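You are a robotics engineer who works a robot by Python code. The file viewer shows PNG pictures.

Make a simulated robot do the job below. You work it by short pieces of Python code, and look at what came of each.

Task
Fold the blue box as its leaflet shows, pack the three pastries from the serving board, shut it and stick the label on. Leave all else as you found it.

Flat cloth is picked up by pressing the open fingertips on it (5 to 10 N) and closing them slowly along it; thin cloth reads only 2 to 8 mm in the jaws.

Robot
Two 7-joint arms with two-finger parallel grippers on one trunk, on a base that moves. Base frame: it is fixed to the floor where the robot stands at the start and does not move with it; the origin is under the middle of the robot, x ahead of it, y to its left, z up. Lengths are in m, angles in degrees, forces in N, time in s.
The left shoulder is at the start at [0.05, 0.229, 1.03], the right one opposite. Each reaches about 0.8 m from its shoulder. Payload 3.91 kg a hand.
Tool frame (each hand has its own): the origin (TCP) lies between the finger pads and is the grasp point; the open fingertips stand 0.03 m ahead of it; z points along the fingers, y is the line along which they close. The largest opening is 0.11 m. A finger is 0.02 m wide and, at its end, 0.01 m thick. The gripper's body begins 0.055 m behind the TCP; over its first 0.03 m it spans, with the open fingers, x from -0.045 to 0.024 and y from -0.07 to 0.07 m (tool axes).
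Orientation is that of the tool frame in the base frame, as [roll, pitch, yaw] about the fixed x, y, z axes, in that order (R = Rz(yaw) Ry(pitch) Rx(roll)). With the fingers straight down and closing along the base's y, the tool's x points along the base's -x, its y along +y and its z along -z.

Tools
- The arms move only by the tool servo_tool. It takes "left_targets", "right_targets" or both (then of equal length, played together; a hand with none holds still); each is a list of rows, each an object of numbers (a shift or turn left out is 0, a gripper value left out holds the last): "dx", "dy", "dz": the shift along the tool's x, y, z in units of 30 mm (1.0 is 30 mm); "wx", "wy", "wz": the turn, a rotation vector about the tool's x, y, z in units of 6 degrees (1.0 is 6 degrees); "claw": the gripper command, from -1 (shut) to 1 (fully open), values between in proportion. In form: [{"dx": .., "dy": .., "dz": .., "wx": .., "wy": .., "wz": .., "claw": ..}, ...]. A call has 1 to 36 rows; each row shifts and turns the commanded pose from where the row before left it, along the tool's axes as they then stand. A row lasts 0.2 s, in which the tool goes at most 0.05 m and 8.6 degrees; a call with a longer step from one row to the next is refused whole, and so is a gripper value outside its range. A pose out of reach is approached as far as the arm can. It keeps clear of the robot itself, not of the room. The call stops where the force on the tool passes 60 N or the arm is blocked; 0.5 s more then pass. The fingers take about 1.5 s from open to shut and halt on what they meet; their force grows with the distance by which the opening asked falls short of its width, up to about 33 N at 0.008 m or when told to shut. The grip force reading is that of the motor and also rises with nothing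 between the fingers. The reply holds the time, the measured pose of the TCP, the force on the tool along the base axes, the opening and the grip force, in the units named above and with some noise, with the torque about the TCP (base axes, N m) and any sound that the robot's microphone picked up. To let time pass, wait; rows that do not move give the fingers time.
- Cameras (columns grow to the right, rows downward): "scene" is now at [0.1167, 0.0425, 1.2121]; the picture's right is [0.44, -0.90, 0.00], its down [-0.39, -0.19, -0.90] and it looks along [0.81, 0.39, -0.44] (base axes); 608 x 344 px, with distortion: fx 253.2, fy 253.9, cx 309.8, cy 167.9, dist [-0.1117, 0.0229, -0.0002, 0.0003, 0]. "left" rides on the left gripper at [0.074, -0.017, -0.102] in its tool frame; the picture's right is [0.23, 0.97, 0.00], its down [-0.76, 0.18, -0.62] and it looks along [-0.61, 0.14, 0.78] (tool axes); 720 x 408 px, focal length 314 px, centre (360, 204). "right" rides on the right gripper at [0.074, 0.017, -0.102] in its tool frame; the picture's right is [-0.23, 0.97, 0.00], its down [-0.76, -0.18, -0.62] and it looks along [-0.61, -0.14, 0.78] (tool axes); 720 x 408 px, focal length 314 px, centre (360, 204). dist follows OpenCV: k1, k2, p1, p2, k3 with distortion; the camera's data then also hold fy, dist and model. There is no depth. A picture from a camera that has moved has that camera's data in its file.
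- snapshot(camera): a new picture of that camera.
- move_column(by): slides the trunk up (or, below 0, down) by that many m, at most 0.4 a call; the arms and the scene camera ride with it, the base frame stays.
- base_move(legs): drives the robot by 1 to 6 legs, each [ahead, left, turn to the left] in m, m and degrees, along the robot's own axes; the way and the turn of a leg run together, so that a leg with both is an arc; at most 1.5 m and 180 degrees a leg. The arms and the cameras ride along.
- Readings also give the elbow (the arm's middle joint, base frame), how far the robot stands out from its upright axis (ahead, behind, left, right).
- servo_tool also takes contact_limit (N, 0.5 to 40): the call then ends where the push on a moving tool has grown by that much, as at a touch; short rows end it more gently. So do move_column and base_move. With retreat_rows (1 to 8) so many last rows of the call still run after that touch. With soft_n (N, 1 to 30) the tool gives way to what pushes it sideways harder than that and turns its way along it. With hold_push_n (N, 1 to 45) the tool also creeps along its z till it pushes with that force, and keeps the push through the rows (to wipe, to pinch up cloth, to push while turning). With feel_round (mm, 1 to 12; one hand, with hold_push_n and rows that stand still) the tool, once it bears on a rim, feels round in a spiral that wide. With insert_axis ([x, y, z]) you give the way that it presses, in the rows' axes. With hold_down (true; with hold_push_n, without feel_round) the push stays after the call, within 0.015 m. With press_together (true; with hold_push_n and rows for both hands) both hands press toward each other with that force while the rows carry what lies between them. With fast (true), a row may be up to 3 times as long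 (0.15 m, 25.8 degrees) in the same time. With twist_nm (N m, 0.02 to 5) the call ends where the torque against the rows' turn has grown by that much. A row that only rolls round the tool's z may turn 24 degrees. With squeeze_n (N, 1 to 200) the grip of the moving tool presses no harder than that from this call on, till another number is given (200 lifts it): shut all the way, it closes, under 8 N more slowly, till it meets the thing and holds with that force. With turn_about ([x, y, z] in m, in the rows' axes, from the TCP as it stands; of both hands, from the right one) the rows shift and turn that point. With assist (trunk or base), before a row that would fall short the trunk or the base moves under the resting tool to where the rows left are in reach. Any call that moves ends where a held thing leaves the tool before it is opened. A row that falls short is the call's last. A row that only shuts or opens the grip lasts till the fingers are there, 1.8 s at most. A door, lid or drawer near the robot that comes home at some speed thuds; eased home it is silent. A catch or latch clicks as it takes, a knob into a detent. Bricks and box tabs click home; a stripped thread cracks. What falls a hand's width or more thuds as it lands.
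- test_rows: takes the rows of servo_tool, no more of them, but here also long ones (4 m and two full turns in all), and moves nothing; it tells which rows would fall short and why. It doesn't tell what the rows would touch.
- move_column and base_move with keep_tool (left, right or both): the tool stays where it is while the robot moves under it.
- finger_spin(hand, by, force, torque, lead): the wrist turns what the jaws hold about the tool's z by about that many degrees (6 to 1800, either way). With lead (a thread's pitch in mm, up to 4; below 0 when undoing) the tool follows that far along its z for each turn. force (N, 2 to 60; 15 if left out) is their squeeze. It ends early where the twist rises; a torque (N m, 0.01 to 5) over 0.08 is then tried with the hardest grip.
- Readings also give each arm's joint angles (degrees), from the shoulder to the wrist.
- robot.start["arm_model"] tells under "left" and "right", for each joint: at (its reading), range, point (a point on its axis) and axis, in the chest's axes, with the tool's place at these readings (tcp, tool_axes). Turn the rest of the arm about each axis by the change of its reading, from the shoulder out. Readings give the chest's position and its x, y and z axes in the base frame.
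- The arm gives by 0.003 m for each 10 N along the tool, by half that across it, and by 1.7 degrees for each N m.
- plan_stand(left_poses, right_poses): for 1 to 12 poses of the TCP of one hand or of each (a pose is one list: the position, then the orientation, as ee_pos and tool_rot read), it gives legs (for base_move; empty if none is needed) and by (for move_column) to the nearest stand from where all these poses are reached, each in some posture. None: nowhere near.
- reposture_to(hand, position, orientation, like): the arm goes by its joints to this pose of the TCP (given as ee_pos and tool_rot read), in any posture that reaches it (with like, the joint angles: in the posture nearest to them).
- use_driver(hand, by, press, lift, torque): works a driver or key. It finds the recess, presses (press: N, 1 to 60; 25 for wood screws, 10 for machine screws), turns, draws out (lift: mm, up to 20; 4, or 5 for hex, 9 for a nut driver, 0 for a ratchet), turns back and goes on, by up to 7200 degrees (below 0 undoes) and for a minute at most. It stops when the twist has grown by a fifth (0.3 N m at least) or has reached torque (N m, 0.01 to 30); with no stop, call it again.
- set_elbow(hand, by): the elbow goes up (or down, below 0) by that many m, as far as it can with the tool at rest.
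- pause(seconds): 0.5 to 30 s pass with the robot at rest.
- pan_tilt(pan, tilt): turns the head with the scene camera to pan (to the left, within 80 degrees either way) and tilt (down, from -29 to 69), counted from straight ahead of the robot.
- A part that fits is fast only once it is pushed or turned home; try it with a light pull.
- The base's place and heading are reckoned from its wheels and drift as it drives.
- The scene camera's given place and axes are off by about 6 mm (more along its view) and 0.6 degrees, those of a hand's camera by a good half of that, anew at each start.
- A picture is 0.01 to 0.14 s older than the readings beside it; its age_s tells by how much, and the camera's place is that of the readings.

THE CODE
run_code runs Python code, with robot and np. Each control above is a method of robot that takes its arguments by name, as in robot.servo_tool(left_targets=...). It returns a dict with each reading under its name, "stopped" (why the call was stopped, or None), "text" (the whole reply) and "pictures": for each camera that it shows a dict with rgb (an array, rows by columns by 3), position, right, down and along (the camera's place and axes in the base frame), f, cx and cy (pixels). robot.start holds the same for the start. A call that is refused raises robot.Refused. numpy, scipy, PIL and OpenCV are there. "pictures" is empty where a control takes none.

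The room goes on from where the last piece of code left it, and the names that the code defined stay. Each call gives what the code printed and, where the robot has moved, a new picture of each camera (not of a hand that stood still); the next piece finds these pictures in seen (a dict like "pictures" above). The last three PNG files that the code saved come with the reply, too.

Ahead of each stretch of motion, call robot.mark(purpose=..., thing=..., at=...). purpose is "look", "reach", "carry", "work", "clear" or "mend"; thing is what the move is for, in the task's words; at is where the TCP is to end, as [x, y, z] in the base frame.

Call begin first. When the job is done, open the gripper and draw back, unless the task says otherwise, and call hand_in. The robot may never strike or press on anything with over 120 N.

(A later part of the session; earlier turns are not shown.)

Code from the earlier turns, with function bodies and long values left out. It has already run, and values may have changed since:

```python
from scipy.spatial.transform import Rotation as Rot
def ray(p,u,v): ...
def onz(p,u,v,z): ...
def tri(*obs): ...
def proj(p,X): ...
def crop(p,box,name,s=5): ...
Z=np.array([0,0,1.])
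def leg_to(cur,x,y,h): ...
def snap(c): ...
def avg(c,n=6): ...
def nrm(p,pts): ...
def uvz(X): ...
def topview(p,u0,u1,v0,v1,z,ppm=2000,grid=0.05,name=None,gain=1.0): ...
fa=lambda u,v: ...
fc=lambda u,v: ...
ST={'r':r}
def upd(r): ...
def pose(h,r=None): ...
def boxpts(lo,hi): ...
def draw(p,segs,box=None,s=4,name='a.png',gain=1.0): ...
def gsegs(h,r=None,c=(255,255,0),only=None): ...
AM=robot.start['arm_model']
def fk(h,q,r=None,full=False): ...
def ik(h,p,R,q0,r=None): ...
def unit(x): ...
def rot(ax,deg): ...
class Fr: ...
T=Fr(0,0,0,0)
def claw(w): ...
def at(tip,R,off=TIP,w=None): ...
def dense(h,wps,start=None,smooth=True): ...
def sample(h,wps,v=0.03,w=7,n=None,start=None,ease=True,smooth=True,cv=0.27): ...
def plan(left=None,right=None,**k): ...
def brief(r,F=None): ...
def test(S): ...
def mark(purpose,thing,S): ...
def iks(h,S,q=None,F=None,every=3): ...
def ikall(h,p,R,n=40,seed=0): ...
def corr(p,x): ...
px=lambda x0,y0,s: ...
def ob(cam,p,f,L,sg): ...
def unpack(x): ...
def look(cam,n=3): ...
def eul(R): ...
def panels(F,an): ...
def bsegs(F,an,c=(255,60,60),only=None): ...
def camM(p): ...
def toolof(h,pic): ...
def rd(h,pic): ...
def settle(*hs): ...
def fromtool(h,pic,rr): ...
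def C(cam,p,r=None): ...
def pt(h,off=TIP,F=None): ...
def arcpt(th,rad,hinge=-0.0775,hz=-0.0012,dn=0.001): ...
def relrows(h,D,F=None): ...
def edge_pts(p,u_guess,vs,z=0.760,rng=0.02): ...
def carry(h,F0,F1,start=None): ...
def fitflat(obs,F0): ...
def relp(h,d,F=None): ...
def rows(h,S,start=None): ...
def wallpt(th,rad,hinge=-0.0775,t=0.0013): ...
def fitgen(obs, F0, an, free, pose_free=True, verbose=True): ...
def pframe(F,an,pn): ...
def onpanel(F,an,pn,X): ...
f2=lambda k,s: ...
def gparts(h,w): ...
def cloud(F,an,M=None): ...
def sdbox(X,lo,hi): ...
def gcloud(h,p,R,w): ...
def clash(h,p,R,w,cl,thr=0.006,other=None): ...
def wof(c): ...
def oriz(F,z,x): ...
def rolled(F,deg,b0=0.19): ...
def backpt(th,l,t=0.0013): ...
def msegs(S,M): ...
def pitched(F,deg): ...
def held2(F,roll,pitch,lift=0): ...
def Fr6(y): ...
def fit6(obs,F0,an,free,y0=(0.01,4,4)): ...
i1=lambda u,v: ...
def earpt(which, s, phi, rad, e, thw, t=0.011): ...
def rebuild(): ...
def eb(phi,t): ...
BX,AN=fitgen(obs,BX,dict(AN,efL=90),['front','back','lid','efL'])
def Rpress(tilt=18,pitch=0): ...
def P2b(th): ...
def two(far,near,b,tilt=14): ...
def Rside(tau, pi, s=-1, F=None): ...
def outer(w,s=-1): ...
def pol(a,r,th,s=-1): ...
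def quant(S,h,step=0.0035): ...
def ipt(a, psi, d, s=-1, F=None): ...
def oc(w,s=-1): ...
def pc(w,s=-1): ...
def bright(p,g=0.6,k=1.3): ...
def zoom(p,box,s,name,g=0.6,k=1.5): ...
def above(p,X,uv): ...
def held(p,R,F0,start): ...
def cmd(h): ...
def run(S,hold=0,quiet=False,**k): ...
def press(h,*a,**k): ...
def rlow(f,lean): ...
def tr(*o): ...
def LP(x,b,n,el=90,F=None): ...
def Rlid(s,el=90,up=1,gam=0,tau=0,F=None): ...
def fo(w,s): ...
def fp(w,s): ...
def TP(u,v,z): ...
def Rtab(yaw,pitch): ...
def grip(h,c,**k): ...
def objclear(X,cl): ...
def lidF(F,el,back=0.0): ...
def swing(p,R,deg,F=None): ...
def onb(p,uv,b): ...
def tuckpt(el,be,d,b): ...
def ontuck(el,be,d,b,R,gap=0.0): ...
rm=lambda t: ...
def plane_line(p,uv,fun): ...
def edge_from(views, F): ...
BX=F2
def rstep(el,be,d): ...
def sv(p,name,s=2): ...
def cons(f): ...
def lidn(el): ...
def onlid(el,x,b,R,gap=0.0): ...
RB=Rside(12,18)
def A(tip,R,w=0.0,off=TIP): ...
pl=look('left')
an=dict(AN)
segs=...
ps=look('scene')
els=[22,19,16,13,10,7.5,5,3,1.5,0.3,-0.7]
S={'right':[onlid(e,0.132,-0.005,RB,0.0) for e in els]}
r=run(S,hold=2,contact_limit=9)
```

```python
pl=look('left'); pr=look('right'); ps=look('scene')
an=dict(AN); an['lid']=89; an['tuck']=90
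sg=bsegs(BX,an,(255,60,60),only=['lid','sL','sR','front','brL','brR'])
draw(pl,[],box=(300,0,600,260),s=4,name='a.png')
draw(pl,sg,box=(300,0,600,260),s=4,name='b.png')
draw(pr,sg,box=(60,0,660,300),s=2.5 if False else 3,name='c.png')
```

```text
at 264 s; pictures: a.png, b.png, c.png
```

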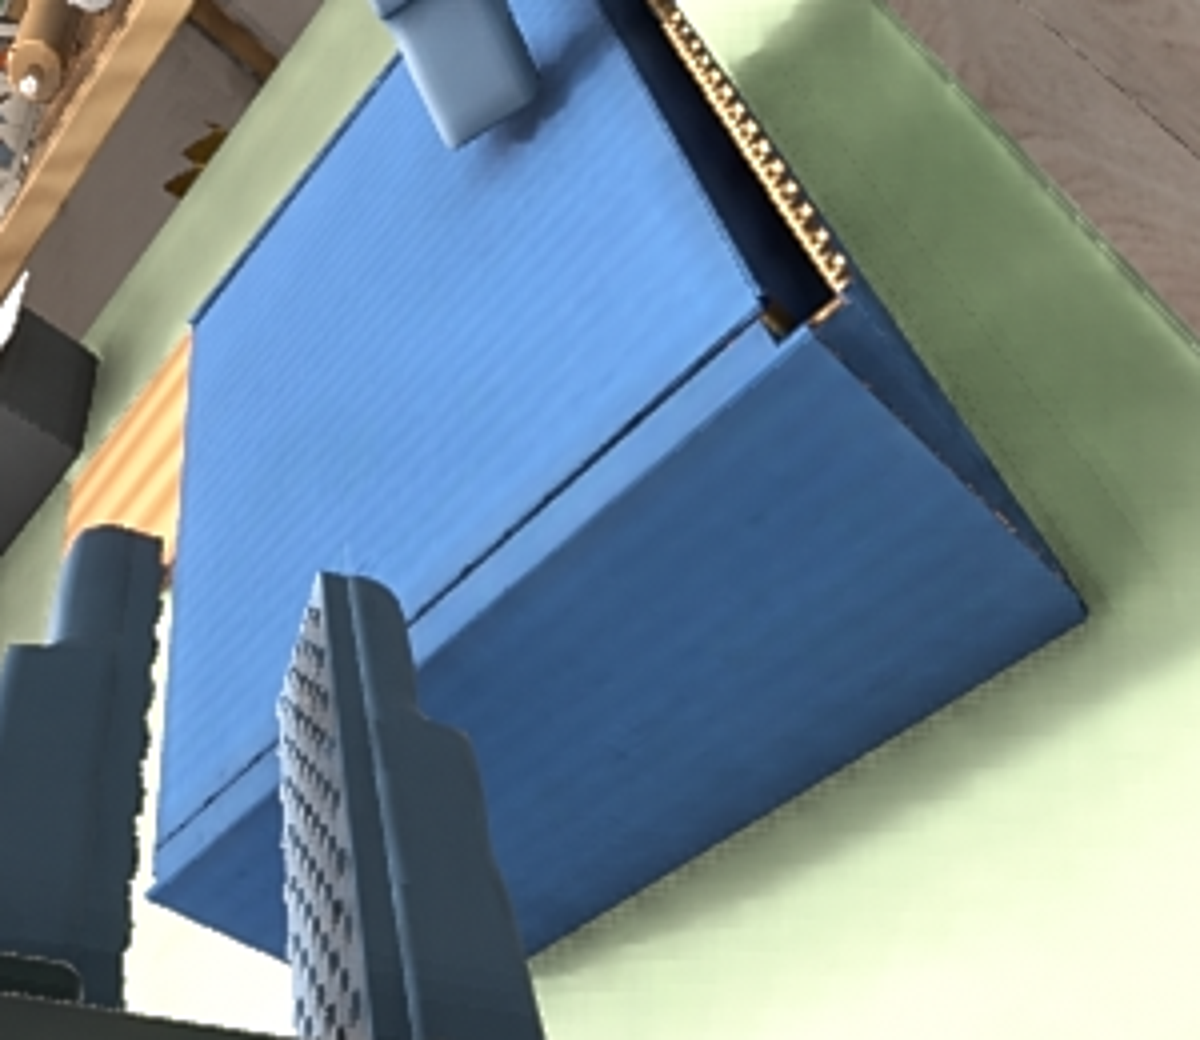

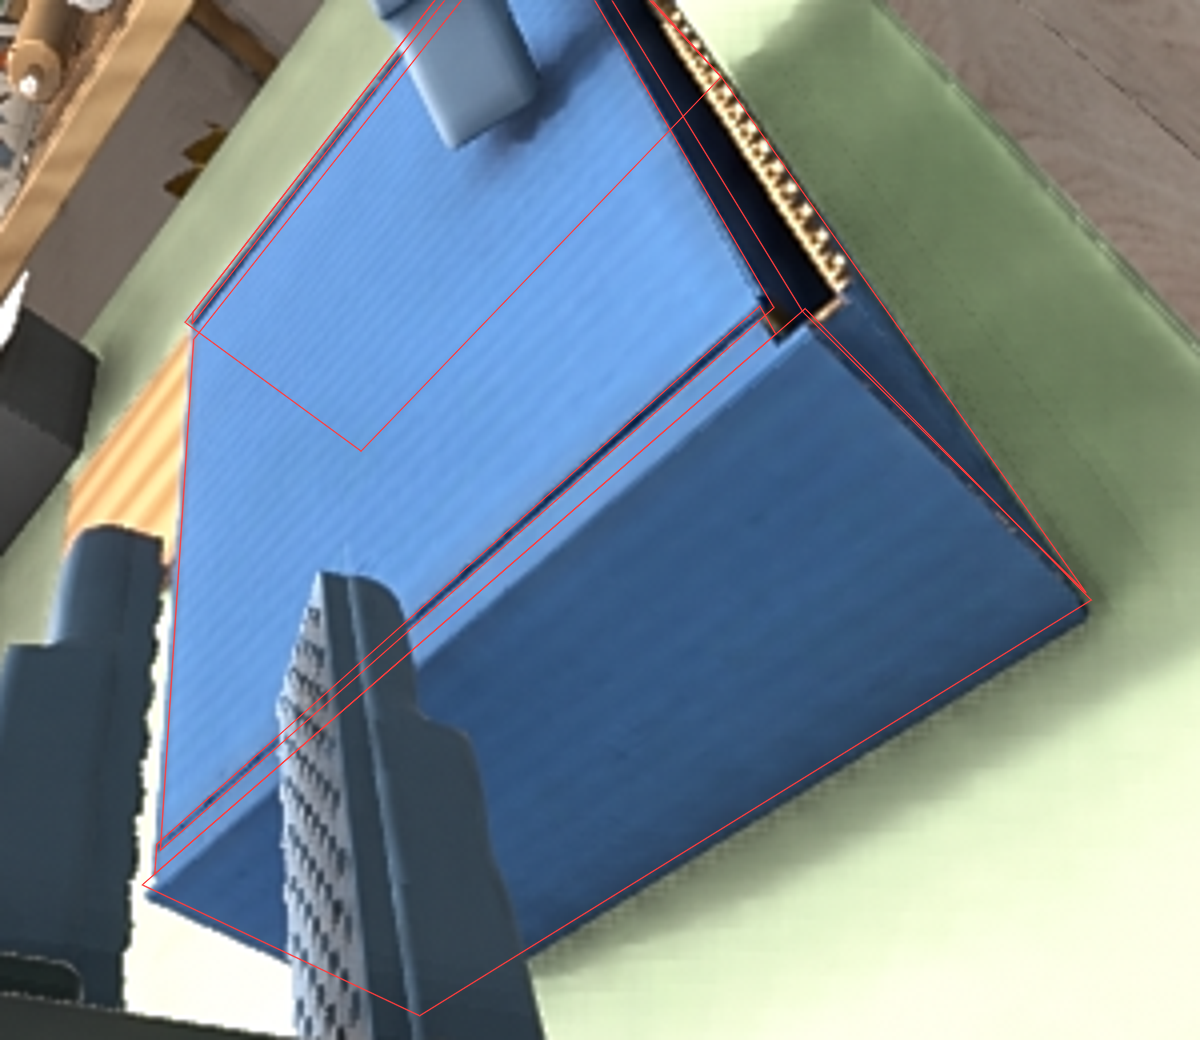

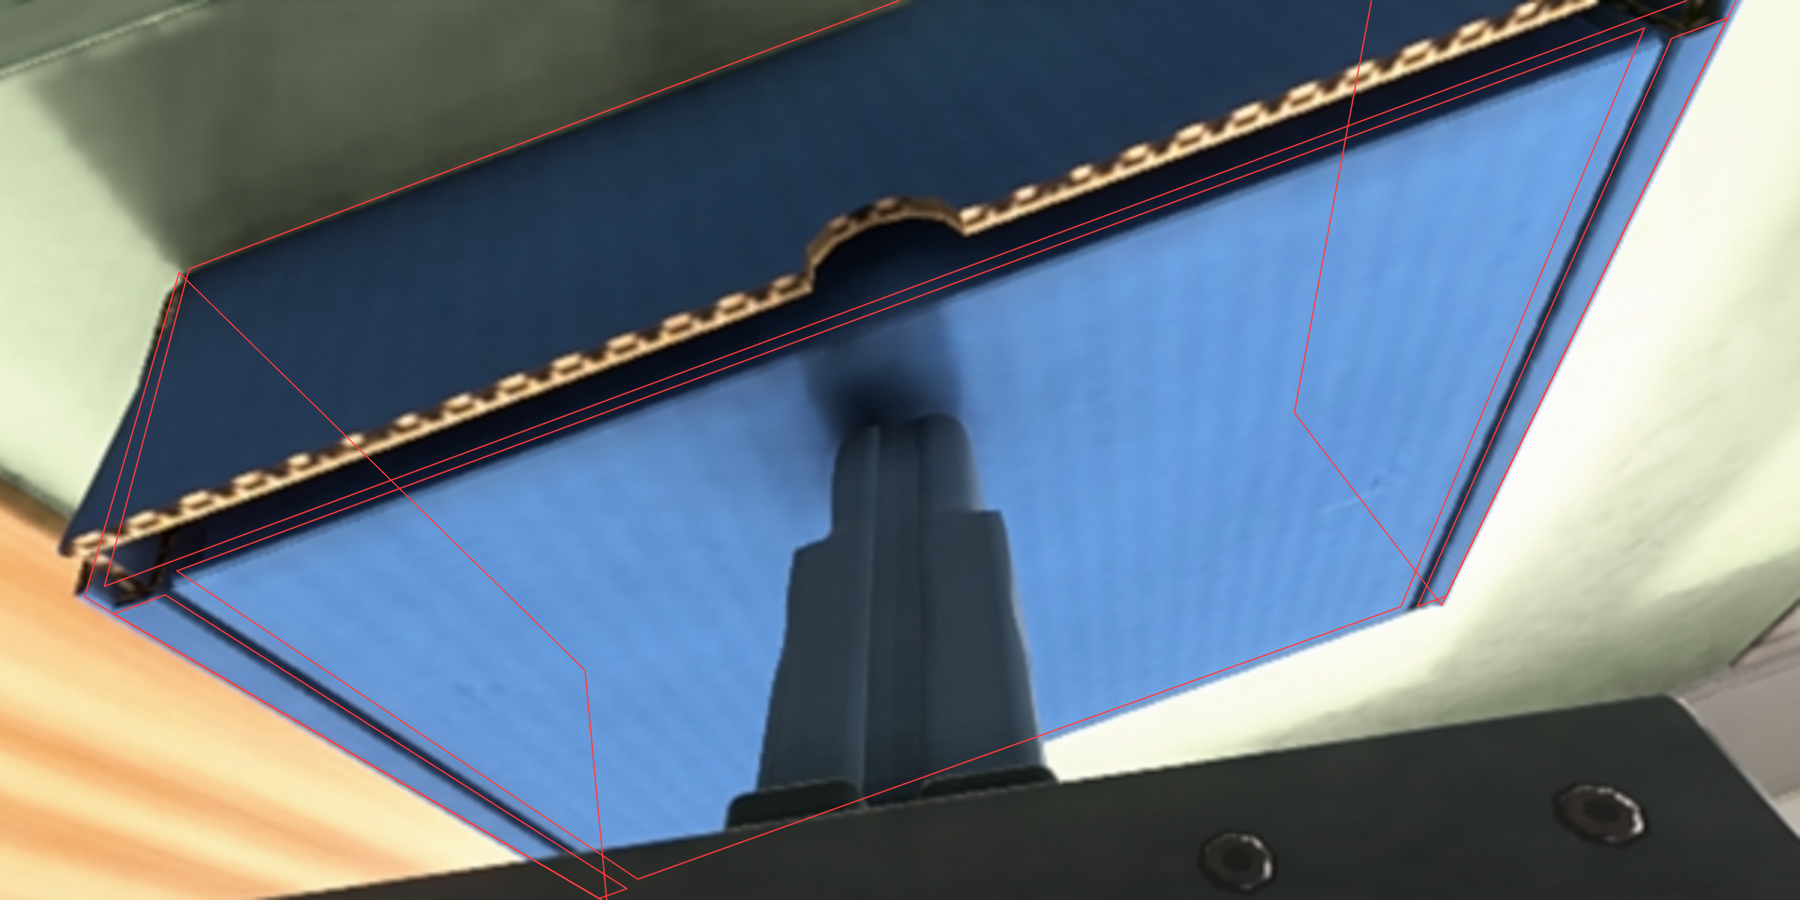

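```python
print(r['text'][:600])
# front wall top corners
def P_(p,x,y,box,s): return (p, box[0]+x/s-0.5+0.5/s, box[1]+y/s-0.5+0.5/s)
for nm,(x,y) in {'wall top L':(838,290),'wall top mid':(690,40),'lid corner L':(760,300),'side top':(808,330)}.items():
    for hh in (0.077,0.0785):
        print(nm,hh,BX.inv(onz(pl,300+x/4,y/4,0.7625+hh)).round(4))
for nm,(x,y) in {'wall top R':(75,548),'wall top':(800,288),'wall top2':(1560,10),'lid R':(165,592),'lid L':(1665,38)}.items():
    print(nm,BX.inv(onz(pr,60+x/3,y/3,0.7625+0.0775)).round(4))
zoom(pr,(70,130,170,230),10,'a.png')
zoom(pl,(460,40,560,140),10,'b.png')
zoom(ps,(180,140,350,260),7,'c.png')
```

```text
clock: 263.8
left_ee_pos: [0.8384, 0.4387, 0.8921]
left_tool_rot: [-96.0, -24.1, 174.2]
left_ft_force: [-0.1, 0.3, 0.0]
left_mean force: [-0.13, 0.11, -0.01]
left_torque: [-0.01, -0.01, -0.01]
left_width: 0.0171
left_grasp_force: 0.0
left_joint angles: [10.3, 63.3, -14.8, 109.2, 144.0, -57.0, 34.4]
left_elbow: [0.6322, 0.8118, 0.8876]
right_ee_pos: [0.7456, 0.2542, 0.8734]
right_tool_rot: [167.4, 17.8, 159.8]
right_ft_force: [-0.4, 0.5, 1.7]
right_mean force: [0.2, 0.31, 1.59]
right_torque: [0.01, -0.03, 0.04]
right_width: 0.0
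right_grasp_force: 25.0
right_joint angles: [100.1, 22.7, -95.2, 12
wall top L 0.077 [-0.0816  0.1202  0.077 ]
wall top L 0.0785 [-0.0818  0.1224  0.0785]
wall top mid 0.077 [-0.0841  0.0281  0.077 ]
wall top mid 0.0785 [-0.0842  0.0316  0.0785]
lid corner L 0.077 [-0.0732  0.1092  0.077 ]
lid corner L 0.0785 [-0.0735  0.1116  0.0785]
side top 0.077 [-0.0763  0.1227  0.077 ]
side top 0.0785 [-0.0766  0.1249  0.0785]
wall top R [-0.0843 -0.1146  0.0775]
wall top [-0.083  -0.0118  0.0775]
wall top2 [-0.0824  0.0933  0.0775]
lid R [-0.0723 -0.1126  0.0775]
lid L [-0.0723  0.1124  0.0775]
at 264 s; pictures: a.png, b.png, c.png
```

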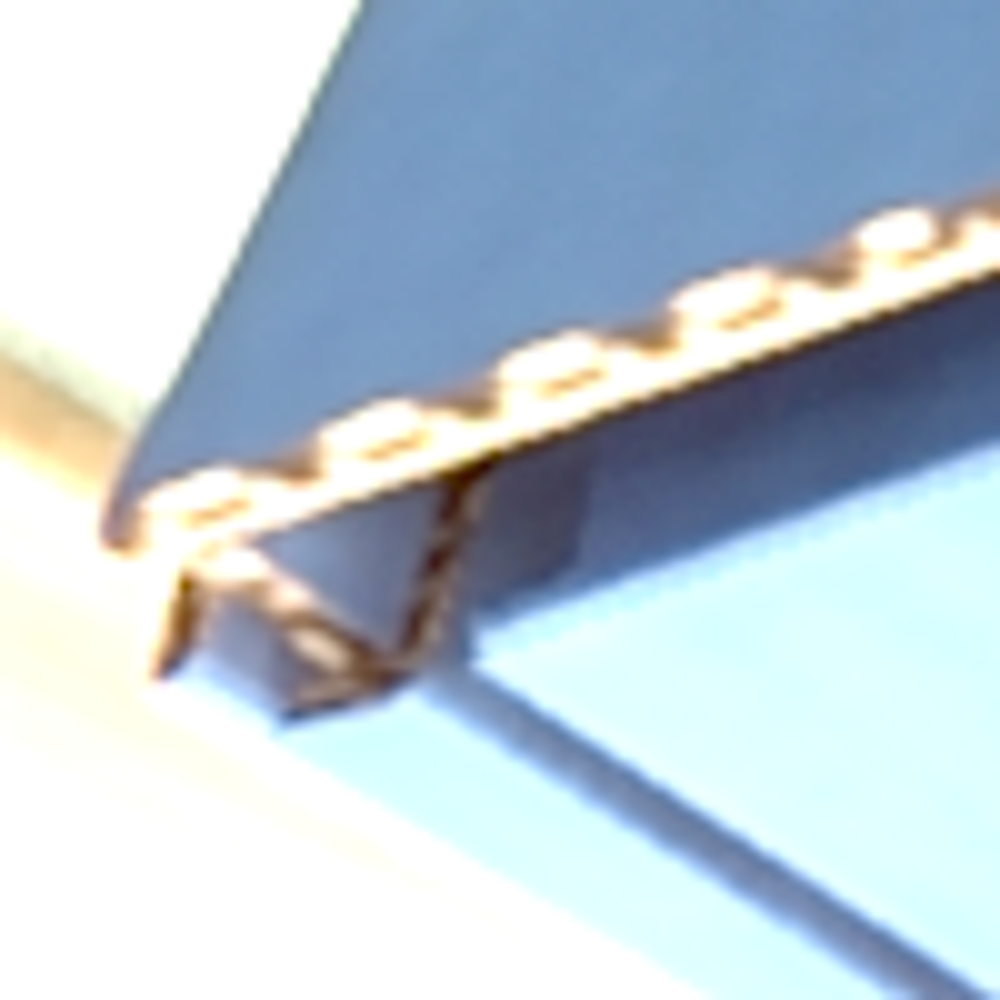

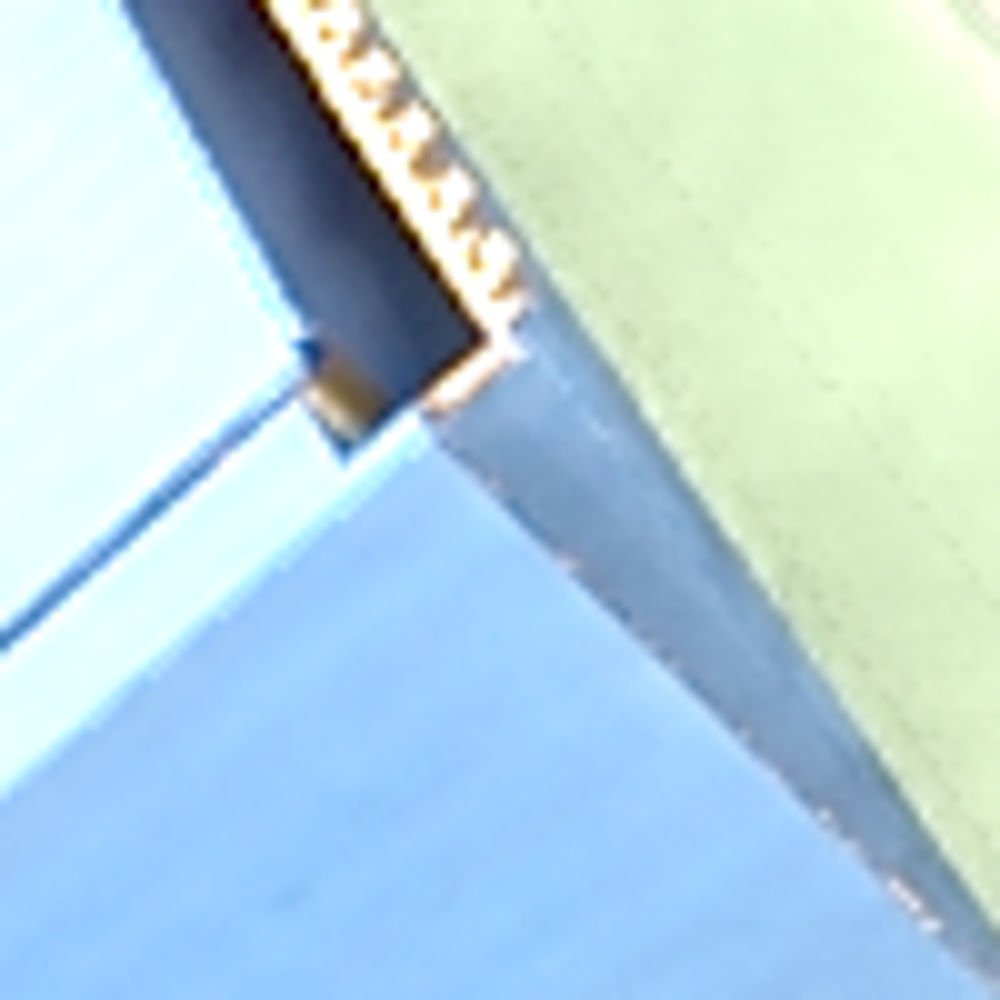

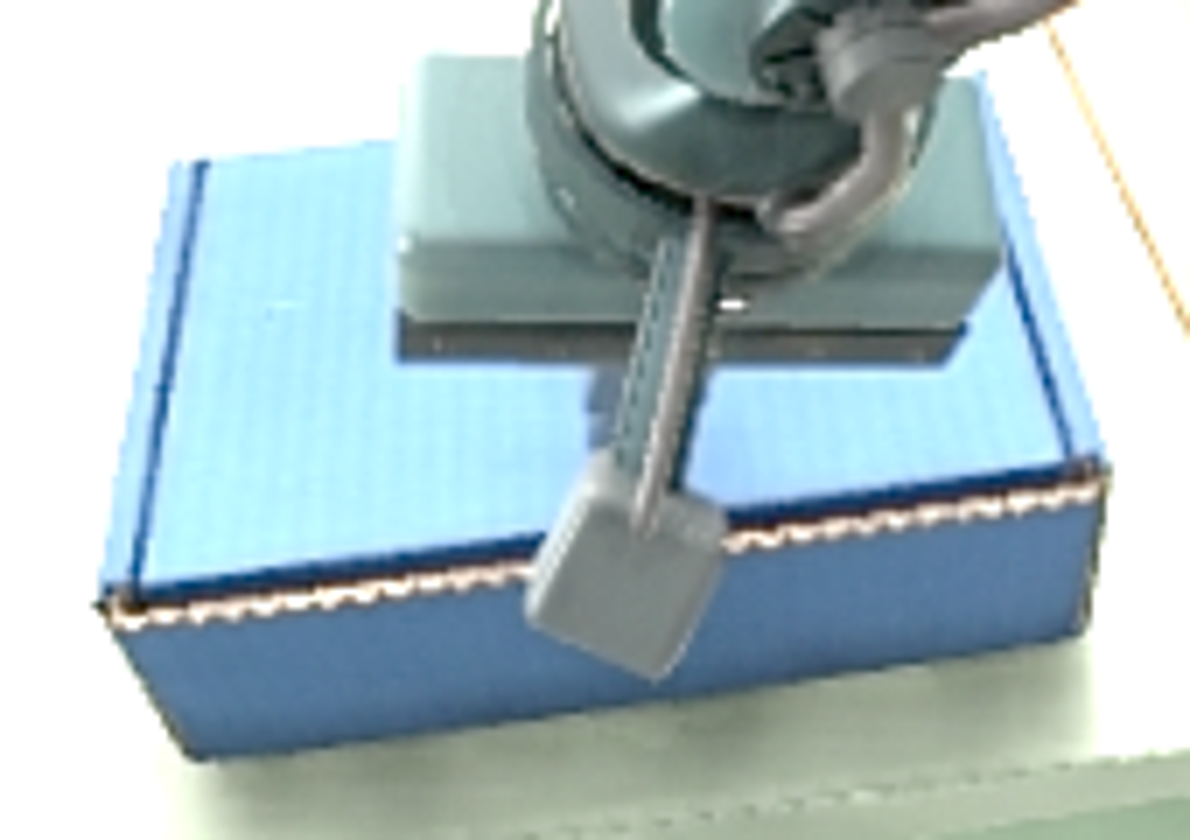

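```python
els=[-1.3,-1.9,-2.5,-3.1,-3.7]
S={'right':[onlid(e,0.132,-0.005,RB,0.0) for e in els]}
mark('work','blue box lid',S)
r=run(S,hold=2,contact_limit=4)
print([l for l in r['text'].split('\n') if 'sound' in l.lower() or 'heard' in l.lower() or 'click' in l.lower()])
pl=look('left'); draw(pl,[],box=(300,0,600,260),s=4,name='a.png')
```

```text
stopped: stopped in row 5 (right hand): the force on the tool changed by as much as was asked; the commanded pose now lies on the row's line, as far along as the tool got clock 265.3
   right joints allow a turn about the tool's z of [270.0, -90.0]
   stopped in row 5 (right hand) the force on the tool changed by as much as was asked; the commanded pose now lies on the row's line, as far along as the tool got
  left tip [-0.0151  0.1621  0.1267] z [ 0.14 -0.99 -0.1 ] F [-0.3 -0.4 -0.5] w 0.0171 g 0.1 q [10.3, 63.3, -14.8, 109.2, 144.0, -57.0, 34.4]
  right tip [-0.0458 -0.0057  0.0781] z [ 0.31  0.2  -0.93] F [ 1.  -0.6  0.8] w 0.0 g 24.7 q [99.5, 22.4, -95.7, 120.5, -103.3, 74.5, -79.2]
[]
at 265 s; pictures: scene, right, a.png
```

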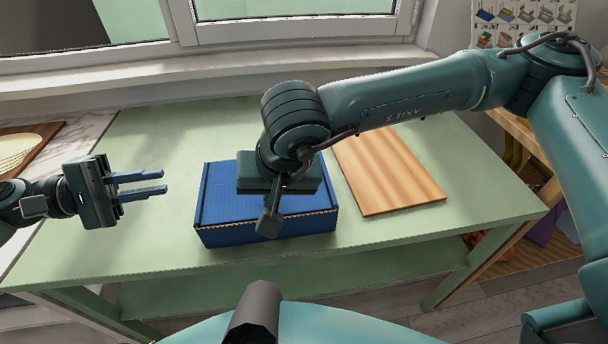

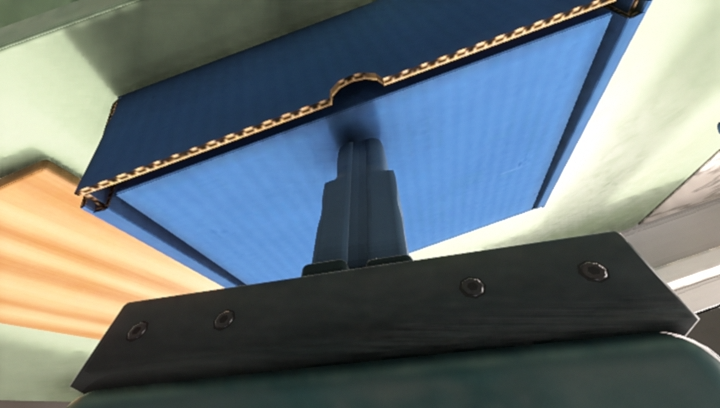

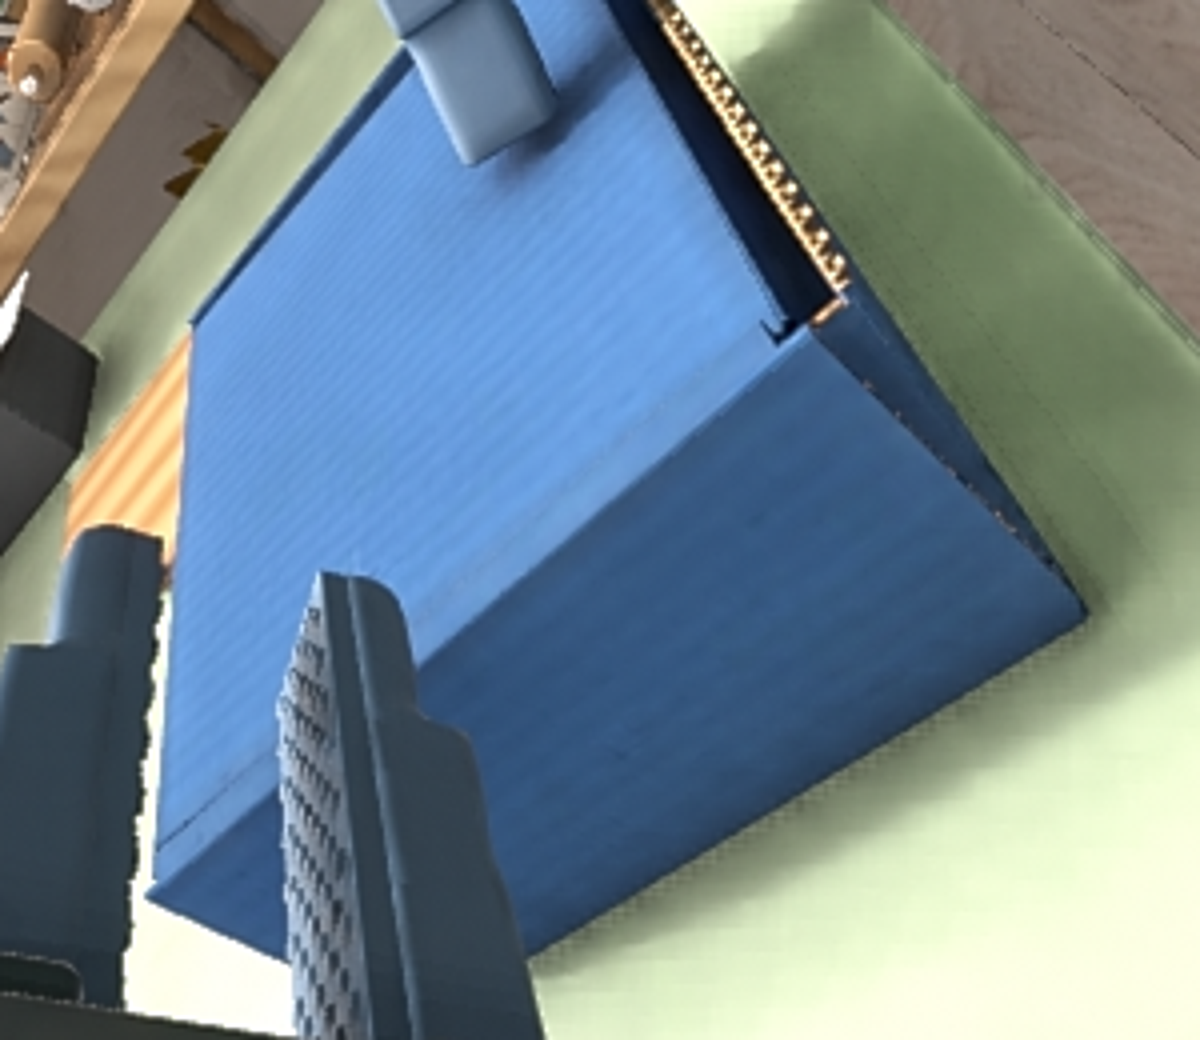

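```python
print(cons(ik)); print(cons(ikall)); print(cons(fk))
def Rlab(yaw,pitch,roll=0,F=None):
    F=F or T
    y,p=np.radians(yaw),np.radians(pitch)
    z=np.array([np.cos(y)*np.cos(p),np.sin(y)*np.cos(p),-np.sin(p)])
    x=np.array([-np.sin(y),np.cos(y),0.0])
    R=F.M@np.stack([x,np.cross(z,x),z],1)
    return R@Rot.from_euler('z',roll,degrees=True).as_matrix()
G=A(TP(1.015,0.0,0.834),Rlab(0,12))
Pp=A(BX.P(-0.04,-0.022,0.098),Rlab(0,12,F=BX))
for nm,P in [('grasp',G),('place',Pp)]:
    e=Rot.from_matrix(P[1]).as_euler('xyz',degrees=True)
    print(nm,robot.plan_stand(right_poses=[list(P[0])+list(e)])['text'][:300])
    try: print(ikall('right',P[0],P[1]))
    except Exception as ex: print(ex)
```

```text
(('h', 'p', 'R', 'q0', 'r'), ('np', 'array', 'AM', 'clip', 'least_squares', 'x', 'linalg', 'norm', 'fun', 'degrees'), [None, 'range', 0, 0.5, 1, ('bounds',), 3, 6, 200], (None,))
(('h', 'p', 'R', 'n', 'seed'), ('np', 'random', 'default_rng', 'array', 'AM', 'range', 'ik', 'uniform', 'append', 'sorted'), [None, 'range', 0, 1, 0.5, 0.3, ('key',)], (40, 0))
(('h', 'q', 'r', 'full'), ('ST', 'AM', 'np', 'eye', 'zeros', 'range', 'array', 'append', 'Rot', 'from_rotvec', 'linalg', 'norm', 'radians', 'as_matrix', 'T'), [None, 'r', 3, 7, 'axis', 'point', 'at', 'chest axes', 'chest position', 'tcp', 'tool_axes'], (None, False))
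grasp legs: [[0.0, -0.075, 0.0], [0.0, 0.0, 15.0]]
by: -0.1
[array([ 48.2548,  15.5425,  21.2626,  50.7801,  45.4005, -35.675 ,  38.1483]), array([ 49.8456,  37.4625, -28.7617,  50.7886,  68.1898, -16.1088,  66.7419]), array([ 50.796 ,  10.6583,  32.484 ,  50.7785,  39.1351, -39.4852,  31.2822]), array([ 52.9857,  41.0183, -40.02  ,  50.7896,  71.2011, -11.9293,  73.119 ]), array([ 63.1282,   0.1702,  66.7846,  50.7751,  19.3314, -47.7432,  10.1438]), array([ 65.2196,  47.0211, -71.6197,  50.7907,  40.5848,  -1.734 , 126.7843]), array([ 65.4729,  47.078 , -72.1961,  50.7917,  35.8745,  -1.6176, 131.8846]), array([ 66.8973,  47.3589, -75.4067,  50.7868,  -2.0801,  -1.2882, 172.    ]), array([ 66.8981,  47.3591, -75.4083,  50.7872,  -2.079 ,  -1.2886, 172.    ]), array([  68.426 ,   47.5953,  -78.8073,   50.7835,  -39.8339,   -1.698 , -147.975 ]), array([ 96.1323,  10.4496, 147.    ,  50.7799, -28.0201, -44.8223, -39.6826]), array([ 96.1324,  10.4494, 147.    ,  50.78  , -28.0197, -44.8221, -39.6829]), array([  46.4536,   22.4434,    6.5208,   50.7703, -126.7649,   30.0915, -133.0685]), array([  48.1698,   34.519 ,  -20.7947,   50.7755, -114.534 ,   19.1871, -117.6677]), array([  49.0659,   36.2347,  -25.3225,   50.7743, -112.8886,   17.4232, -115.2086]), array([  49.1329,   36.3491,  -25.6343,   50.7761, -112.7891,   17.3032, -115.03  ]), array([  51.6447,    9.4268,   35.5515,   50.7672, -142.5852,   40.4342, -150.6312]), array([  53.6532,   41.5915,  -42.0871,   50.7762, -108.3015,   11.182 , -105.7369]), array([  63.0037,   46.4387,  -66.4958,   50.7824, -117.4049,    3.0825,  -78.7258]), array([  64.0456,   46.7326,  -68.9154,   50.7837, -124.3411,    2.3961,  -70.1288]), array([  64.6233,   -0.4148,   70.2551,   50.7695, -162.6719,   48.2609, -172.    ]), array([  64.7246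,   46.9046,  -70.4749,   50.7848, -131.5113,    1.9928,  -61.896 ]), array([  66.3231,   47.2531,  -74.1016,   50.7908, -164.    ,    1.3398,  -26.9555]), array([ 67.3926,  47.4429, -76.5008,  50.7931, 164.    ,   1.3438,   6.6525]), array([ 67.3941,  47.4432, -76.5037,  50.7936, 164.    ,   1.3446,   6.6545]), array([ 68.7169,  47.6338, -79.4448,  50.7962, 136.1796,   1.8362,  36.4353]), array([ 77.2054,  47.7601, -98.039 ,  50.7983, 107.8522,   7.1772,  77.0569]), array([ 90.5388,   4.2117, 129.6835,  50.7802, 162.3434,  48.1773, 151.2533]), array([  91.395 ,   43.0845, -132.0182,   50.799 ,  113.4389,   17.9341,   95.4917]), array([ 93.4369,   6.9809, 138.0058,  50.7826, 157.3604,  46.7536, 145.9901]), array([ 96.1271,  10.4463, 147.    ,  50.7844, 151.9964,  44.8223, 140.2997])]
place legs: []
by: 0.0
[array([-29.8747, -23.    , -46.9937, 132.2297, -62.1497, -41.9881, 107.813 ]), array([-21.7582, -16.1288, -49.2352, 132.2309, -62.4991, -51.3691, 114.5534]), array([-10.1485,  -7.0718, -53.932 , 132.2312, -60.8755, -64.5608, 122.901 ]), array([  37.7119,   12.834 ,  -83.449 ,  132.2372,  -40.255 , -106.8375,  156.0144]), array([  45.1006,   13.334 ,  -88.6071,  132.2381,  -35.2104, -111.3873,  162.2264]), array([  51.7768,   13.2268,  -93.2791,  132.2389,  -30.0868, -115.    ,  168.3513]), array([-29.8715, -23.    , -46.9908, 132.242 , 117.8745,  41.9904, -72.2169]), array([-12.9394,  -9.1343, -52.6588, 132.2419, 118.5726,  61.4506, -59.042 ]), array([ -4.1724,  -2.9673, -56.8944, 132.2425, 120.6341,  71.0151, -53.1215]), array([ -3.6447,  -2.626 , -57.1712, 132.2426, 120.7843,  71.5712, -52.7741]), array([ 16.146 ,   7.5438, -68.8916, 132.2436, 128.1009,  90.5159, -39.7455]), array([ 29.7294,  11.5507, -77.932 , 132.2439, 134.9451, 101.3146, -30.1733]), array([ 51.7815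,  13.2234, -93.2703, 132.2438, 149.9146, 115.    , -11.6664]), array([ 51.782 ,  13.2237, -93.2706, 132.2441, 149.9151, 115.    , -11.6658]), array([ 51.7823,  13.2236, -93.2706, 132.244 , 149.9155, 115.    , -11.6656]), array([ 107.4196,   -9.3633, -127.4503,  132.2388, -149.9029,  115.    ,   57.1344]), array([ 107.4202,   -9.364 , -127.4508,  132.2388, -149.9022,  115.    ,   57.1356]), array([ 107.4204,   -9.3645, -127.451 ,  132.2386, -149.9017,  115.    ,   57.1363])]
at 265 s; pictures: scene
```

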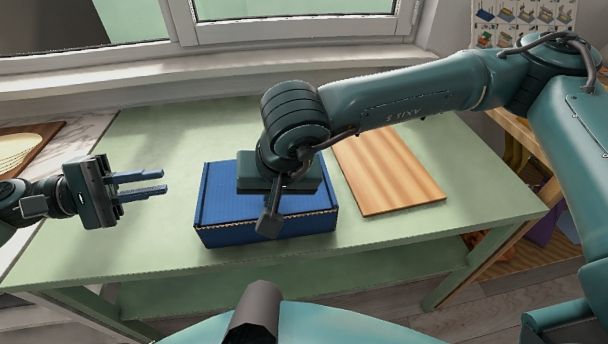

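```python
for k,v in (gparts('right',0.02).items() if isinstance(gparts('right',0.02),dict) else enumerate(gparts('right',0.02))): print(k,v)
def longrows(h,wps):
    p,R=cmd(h)[:2]; out=[]
    for (p2,R2,c) in wps:
        d=R.T@(p2-p)/0.03; w=Rot.from_matrix(R.T@R2).as_rotvec(degrees=True)/6
        out.append(dict(dx=d[0],dy=d[1],dz=d[2],wx=w[0],wy=w[1],wz=w[2])); p,R=p2,R2
    return out
for roll in (180,0):
    wps=[A(BX.P(-0.047,-0.01,0.13),RB),
         A(TP(0.80,0.2,0.93),Rot.from_matrix(RB).__mul__(Rot.from_rotvec(0.5*Rot.from_matrix(RB.T@Rlab(0,10,roll)).as_rotvec())).as_matrix()),
         A(TP(0.94,0.0,0.85),Rlab(0,10,roll)),A(TP(1.015,0.0,0.834),Rlab(0,8,roll)),A(TP(0.92,0.02,0.90),Rlab(0,10,roll)),
         A(TP(0.75,0.25,0.92),Rlab(0,12,roll)),A(BX.P(-0.05,-0.022,0.13),Rlab(0,14,roll,F=BX)),A(BX.P(-0.04,-0.022,0.098),Rlab(0,14,roll,F=BX))]
    print(roll, np.degrees(Rot.from_matrix(RB.T@Rlab(0,10,roll)).magnitude()))
    print(robot.test_rows(right_targets=longrows('right',wps))['text'])
```

```text
0 ('tip', (-0.01, 0.01, 0.006), (0.01, 0.02, 0.03))
1 ('fin', (-0.01, 0.01, -0.055), (0.01, 0.024, 0.006))
2 ('carr', (-0.02, 0.01, -0.068), (0.02, 0.026000000000000002, -0.046))
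3 ('tip', (-0.01, -0.02, 0.006), (0.01, -0.01, 0.03))
4 ('fin', (-0.01, -0.024, -0.055), (0.01, -0.01, 0.006))
5 ('carr', (-0.02, -0.026000000000000002, -0.068), (0.02, -0.01, -0.046))
6 ('body', (-0.024, -0.056, -0.105), (0.024, 0.056, -0.055))
7 ('motor', (-0.047, -0.035, -0.125), (0, 0.035, -0.055))
8 ('wrist', (-0.04, -0.04, -0.235), (0.04, 0.04, -0.105))
9 ('cam', (0.062, 0.0020000000000000018, -0.128), (0.1, 0.038, -0.09))
10 ('arm', (0.03, 0.002, -0.135), (0.07, 0.022, -0.108))
180 113.23112528180515
right hand would fall short: row 3, 4, 5, 6, 7, 8 (row 3: joint 5, 7 at its end (1 is at the shoulder); short by 0.092 m and 20.0 degrees; another posture of the arm reaches the last pose; with assist the robot looks for a place from which the rows are in reach)
0 98.20618727857723
right hand would fall short: row 6, 7, 8 (row 6: joint 5 at its end (1 is at the shoulder); short by 0.116 m and 1.0 degrees; another posture of the arm reaches the last pose; with assist the robot looks for a place from which the rows are in reach)
at 265 s; pictures: scene
```

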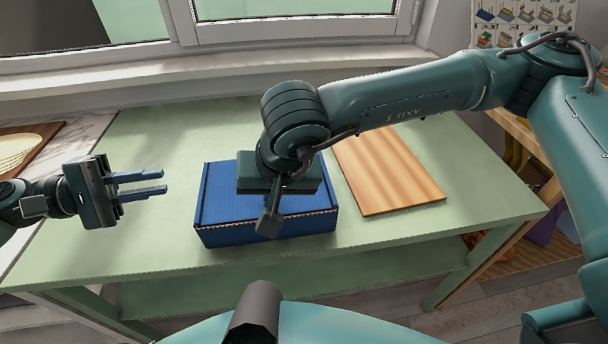

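```python
p0,R0=cmd('right')[:2]
S={'right':[(p0+Z*d-BX.b*e,R0,-1.0) for d,e in [(0.002,0),(0.005,0),(0.010,0),(0.018,0.0),(0.029,0.001),(0.040,0.004),(0.046,0.007)]]}
mark('clear','blue box lid',S)
r=run(S,hold=2)
pl=look('left'); draw(pl,[],box=(300,0,600,260),s=4,name='a.png')
```

```text
stopped: None clock 267.1
   left_mean force [0.16, -0.15, -0.23]
   right_mean force [-0.39, -0.24, 0.3]
   right joints allow a turn about the tool's z of [260.0, -90.0]
  left tip [-0.0151  0.1621  0.1266] z [ 0.14 -0.99 -0.1 ] F [ 0.1 -0.1 -0.3] w 0.0171 g 0.0 q [10.3, 63.3, -14.8, 109.2, 144.0, -57.0, 34.4]
  right tip [-0.0468 -0.012   0.1247] z [ 0.31  0.2  -0.93] F [-0.1  0.6 -0.4] w 0.0 g 24.7 q [103.8, 24.0, -90.7, 120.0, -95.8, 77.9, -82.3]
at 267 s; pictures: scene, right, a.png
```

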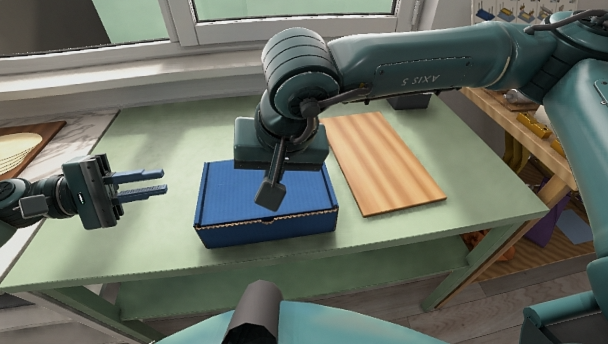

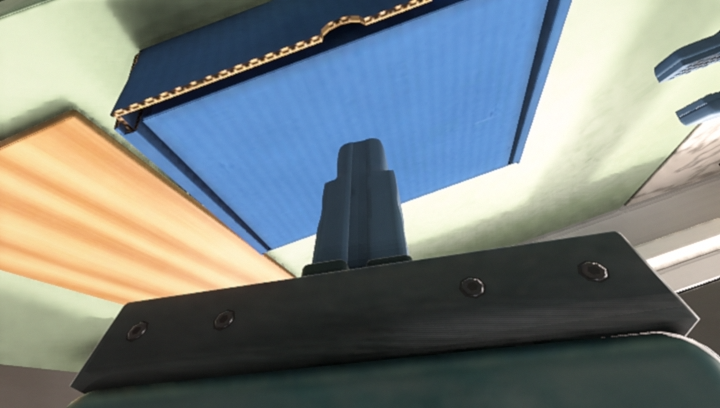

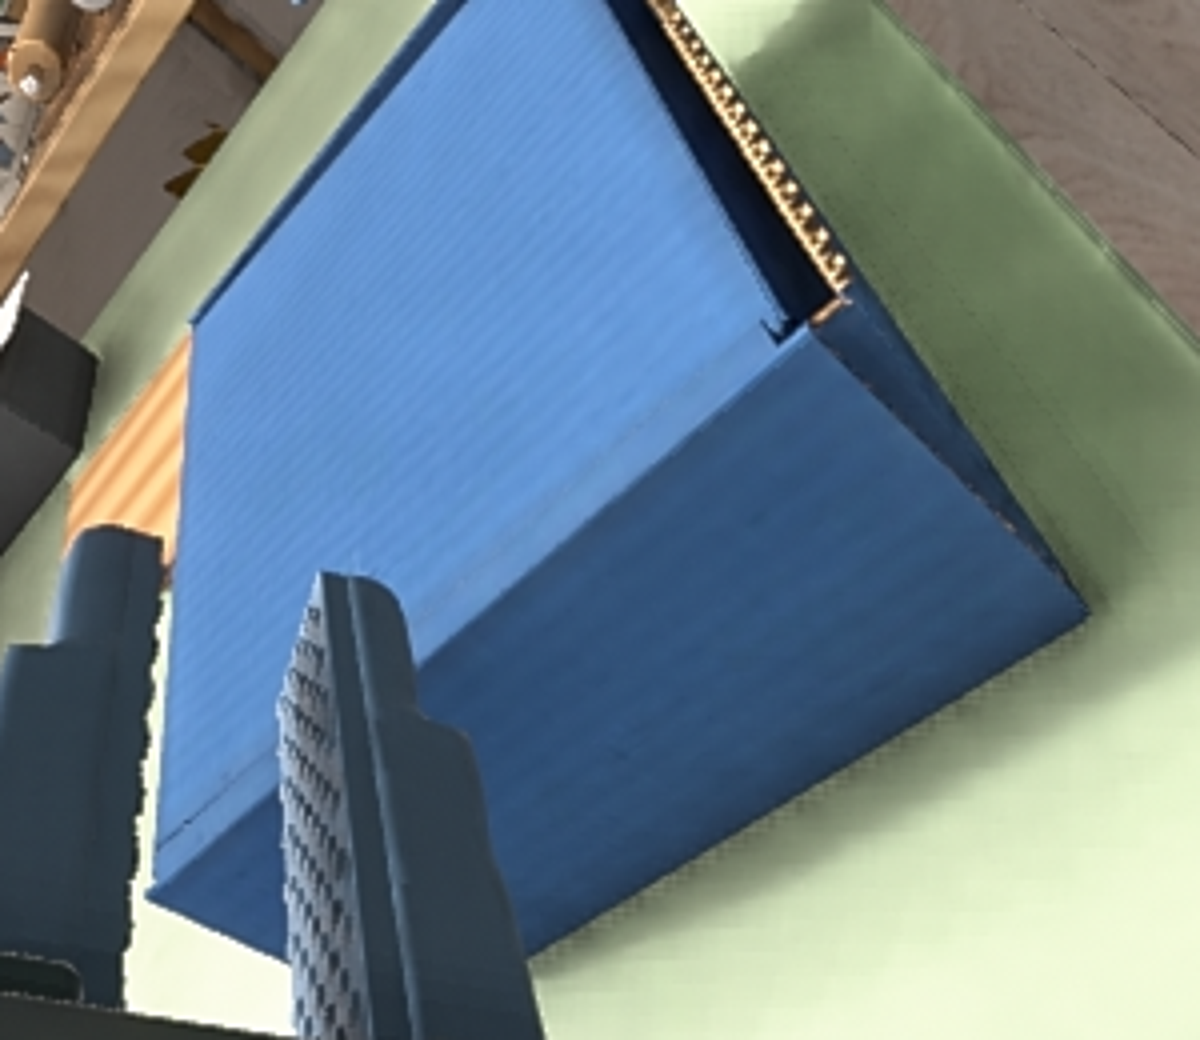

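```python
q0=np.array(ST['r']['right_joint angles'] if 'right_joint angles' in ST['r'] else ST['r']['right_joint_angles'])
print(q0, [ (j['range']) for j in AM['right']['joints']] if isinstance(AM['right'],dict) and 'joints' in AM['right'] else AM['right'])
PG=A(TP(0.925,0.015,0.885),Rlab(-3,14,180))
sols=ikall('right',PG[0],PG[1],n=80)
for s_ in sols:
    o=fk('right',s_,full=True)
    print(np.round(s_), np.abs(s_-q0).max().round())
print(fk('right',q0,full=True))
```

```text
[103.8  24.  -90.7 120.  -95.8  77.9 -82.3] {'at': [122.87, 20.02, -102.71, 95.73, -59.53, 86.87, -108.6], 'range': [[-66.0, 170.0], [-23.0, 147.0], [-147.0, 147.0], [2.0, 144.0], [-164.0, 164.0], [-115.0, 115.0], [-172.0, 172.0]], 'point': [[0.05, -0.1646, 0.0], [0.05, -0.229, 0.0], [0.1234, -0.2608, 0.0474], [0.3026, -0.3168, 0.158], [0.3498, -0.231, 0.1629], [0.4149, -0.038, 0.1518], [0.4149, -0.038, 0.0968]], 'axis': [[0.0, -1.0, 0.0], [0.5427, 0.0, -0.8399], [0.7891, -0.3424, 0.5099], [-0.4662, 0.2067, 0.8602], [0.3191, 0.9462, -0.0544], [-0.9476, 0.3196, -0.0008], [0.0008, -0.0001, -1.0]], 'slides': [False, False, False, False, False, False, False], 'tcp': [0.415, -0.038, -0.0382], 'tool_axes': [[-1.0, 0.0006, -0.0008], [0.0006, 1.0, -0.0001], [0.0008, -0.0001, -1.0]]}
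[-66. 120.  38.  88. -20. -24.  42.] 170.0
[-66. 120.  38.  88. -20. -24.  42.] 170.0
[-66. 120.  38.  88. -20. -24.  42.] 170.0
[-66. 120.  38.  88. -20. -24.  42.] 170.0
[-55. 134.  12.  88. -32. -32.  74.] 159.0
[-53. 147.  -3.  88. -34. -39.  93.] 176.0
[ 29.  38.  -3.  88.  34. -40. -86.] 130.0
[ 30.  46. -12.  88.  34. -35. -75.] 129.0
[ 30.  46. -12.  88.  33. -35. -74.] 129.0
[ 31.  48. -15.  88.  33. -34. -72.] 129.0
[  31.   19.   16.   88.   31.  -50. -109.] 128.0
[ 32.  50. -19.  88.  32. -32. -67.] 128.0
[  33.   14.   22.   88.   29.  -53. -115.] 131.0
[ 38.  58. -33.  88.  28. -28. -52.] 124.0
[ 43.  61. -40.  88.  25. -26. -45.] 121.0
[ 48.  64. -49.  88.  22. -25. -37.] 118.0
[ 66.  68. -75.  88.  11. -22. -16.] 107.0
[ 69.  68. -78.  88.  10. -22. -13.] 106.0
[ 69.  68. -78.  88.  10. -22. -13.] 106.0
[  71.  -18.   81.   88.    2.  -68. -172.] 172.0
[ 72.  68. -83.  88.   8. -22. -10.] 104.0
[ 73.  68. -83.  88.   8. -22.  -9.] 103.0
[ 74.  68. -85.  88.   7. -22.  -8.] 103.0
[ 83.  68. -97.  88.   2. -22.   1.] 99.0
[ 86. -17. 101.  88.  -7. -68. 172.] 254.0
[ 86. -17. 101.  88.  -7. -68. 172.] 254.0
[ 87. -17. 102.  88.  -7. -67. 171.] 254.0
[  91.   67. -108.   88.   -3.  -22.   10.] 99.0
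[ 92. -16. 109.  88. -10. -67. 166.] 248.0
[  98.   66. -118.   88.   -8.  -22.   19.] 101.0
[  98.   66. -118.   88.   -8.  -22.   19.] 101.0
[ 107.   64. -130.   88.  -14.  -23.   31.] 113.0
[109.  -6. 133.  88. -21. -61. 145.] 227.0
[116.   3. 145.  88. -26. -56. 132.] 236.0
[ 117.   58. -147.   88.  -23.  -25.   48.] 131.0
[ 117.   58. -147.   88.  -23.  -25.   48.] 131.0
[ 117.   58. -147.   88.  -23.  -25.   48.] 131.0
[ 117.   58. -147.   88.  -23.  -25.   48.] 131.0
[117.   4. 147.  88. -27. -56. 130.] 238.0
[117.   4. 147.  88. -27. -56. 130.] 238.0
[117.   4. 147.  88. -27. -56. 130.] 238.0
[117.   4. 147.  88. -27. -56. 130.] 238.0
[ -61.  124.   29.   88.  155.   26. -126.] 251.0
[  29.   39.   -4.   88. -146.   39.   95.] 177.0
[  29.   39.   -4.   88. -146.   39.   96.] 178.0
[  30.   25.   10.   88. -147.   47.   78.] 160.0
[  31.   47.  -14.   88. -147.   34.  107.] 189.0
[  32.   50.  -18.   88. -147.   33.  112.] 194.0
[  42.   -1.   39.   88. -158.   61.   45.] 130.0
[  43.   -2.   41.   88. -159.   61.   44.] 132.0
[  50.   -8.   51.   88. -164.   64.   34.] 142.0
[  50.   -8.   51.   88. -164.   64.   34.] 142.0
[  50.   -8.   51.   88. -164.   64.   34.] 142.0
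[  56.   66.  -60.   88. -163.   23.  152.] 235.0
[101. -12. 122.  88. 164.  64. -25.] 260.0
[101. -12. 122.  88. 164.  64. -25.] 260.0
[101. -12. 122.  88. 164.  64. -25.] 260.0
[101. -12. 122.  88. 164.  64. -25.] 260.0
[114.   0. 142.  88. 155.  58. -45.] 251.0
[117.   4. 147.  88. 153.  56. -50.] 249.0
[117.   4. 147.  88. 153.  56. -50.] 249.0
[117.   4. 147.  88. 153.  56. -50.] 249.0
(array([0.7446, 0.2483, 0.9145]), array([[-0.8954,  0.272 ,  0.3523],
       [ 0.3256,  0.94  ,  0.1018],
       [-0.3035,  0.2059, -0.9303]]), [array([0.3786, 0.1934, 1.028 ]), array([0.3582, 0.1323, 1.028 ]), array([0.4246, 0.0704, 1.0482]), array([ 0.5926, -0.0593,  1.0972]), array([0.6328, 0.0301, 1.0985]), array([0.6777, 0.2289, 1.0913]), array([0.6971, 0.2345, 1.0401])])
at 267 s; pictures: none, as the robot has not moved
```

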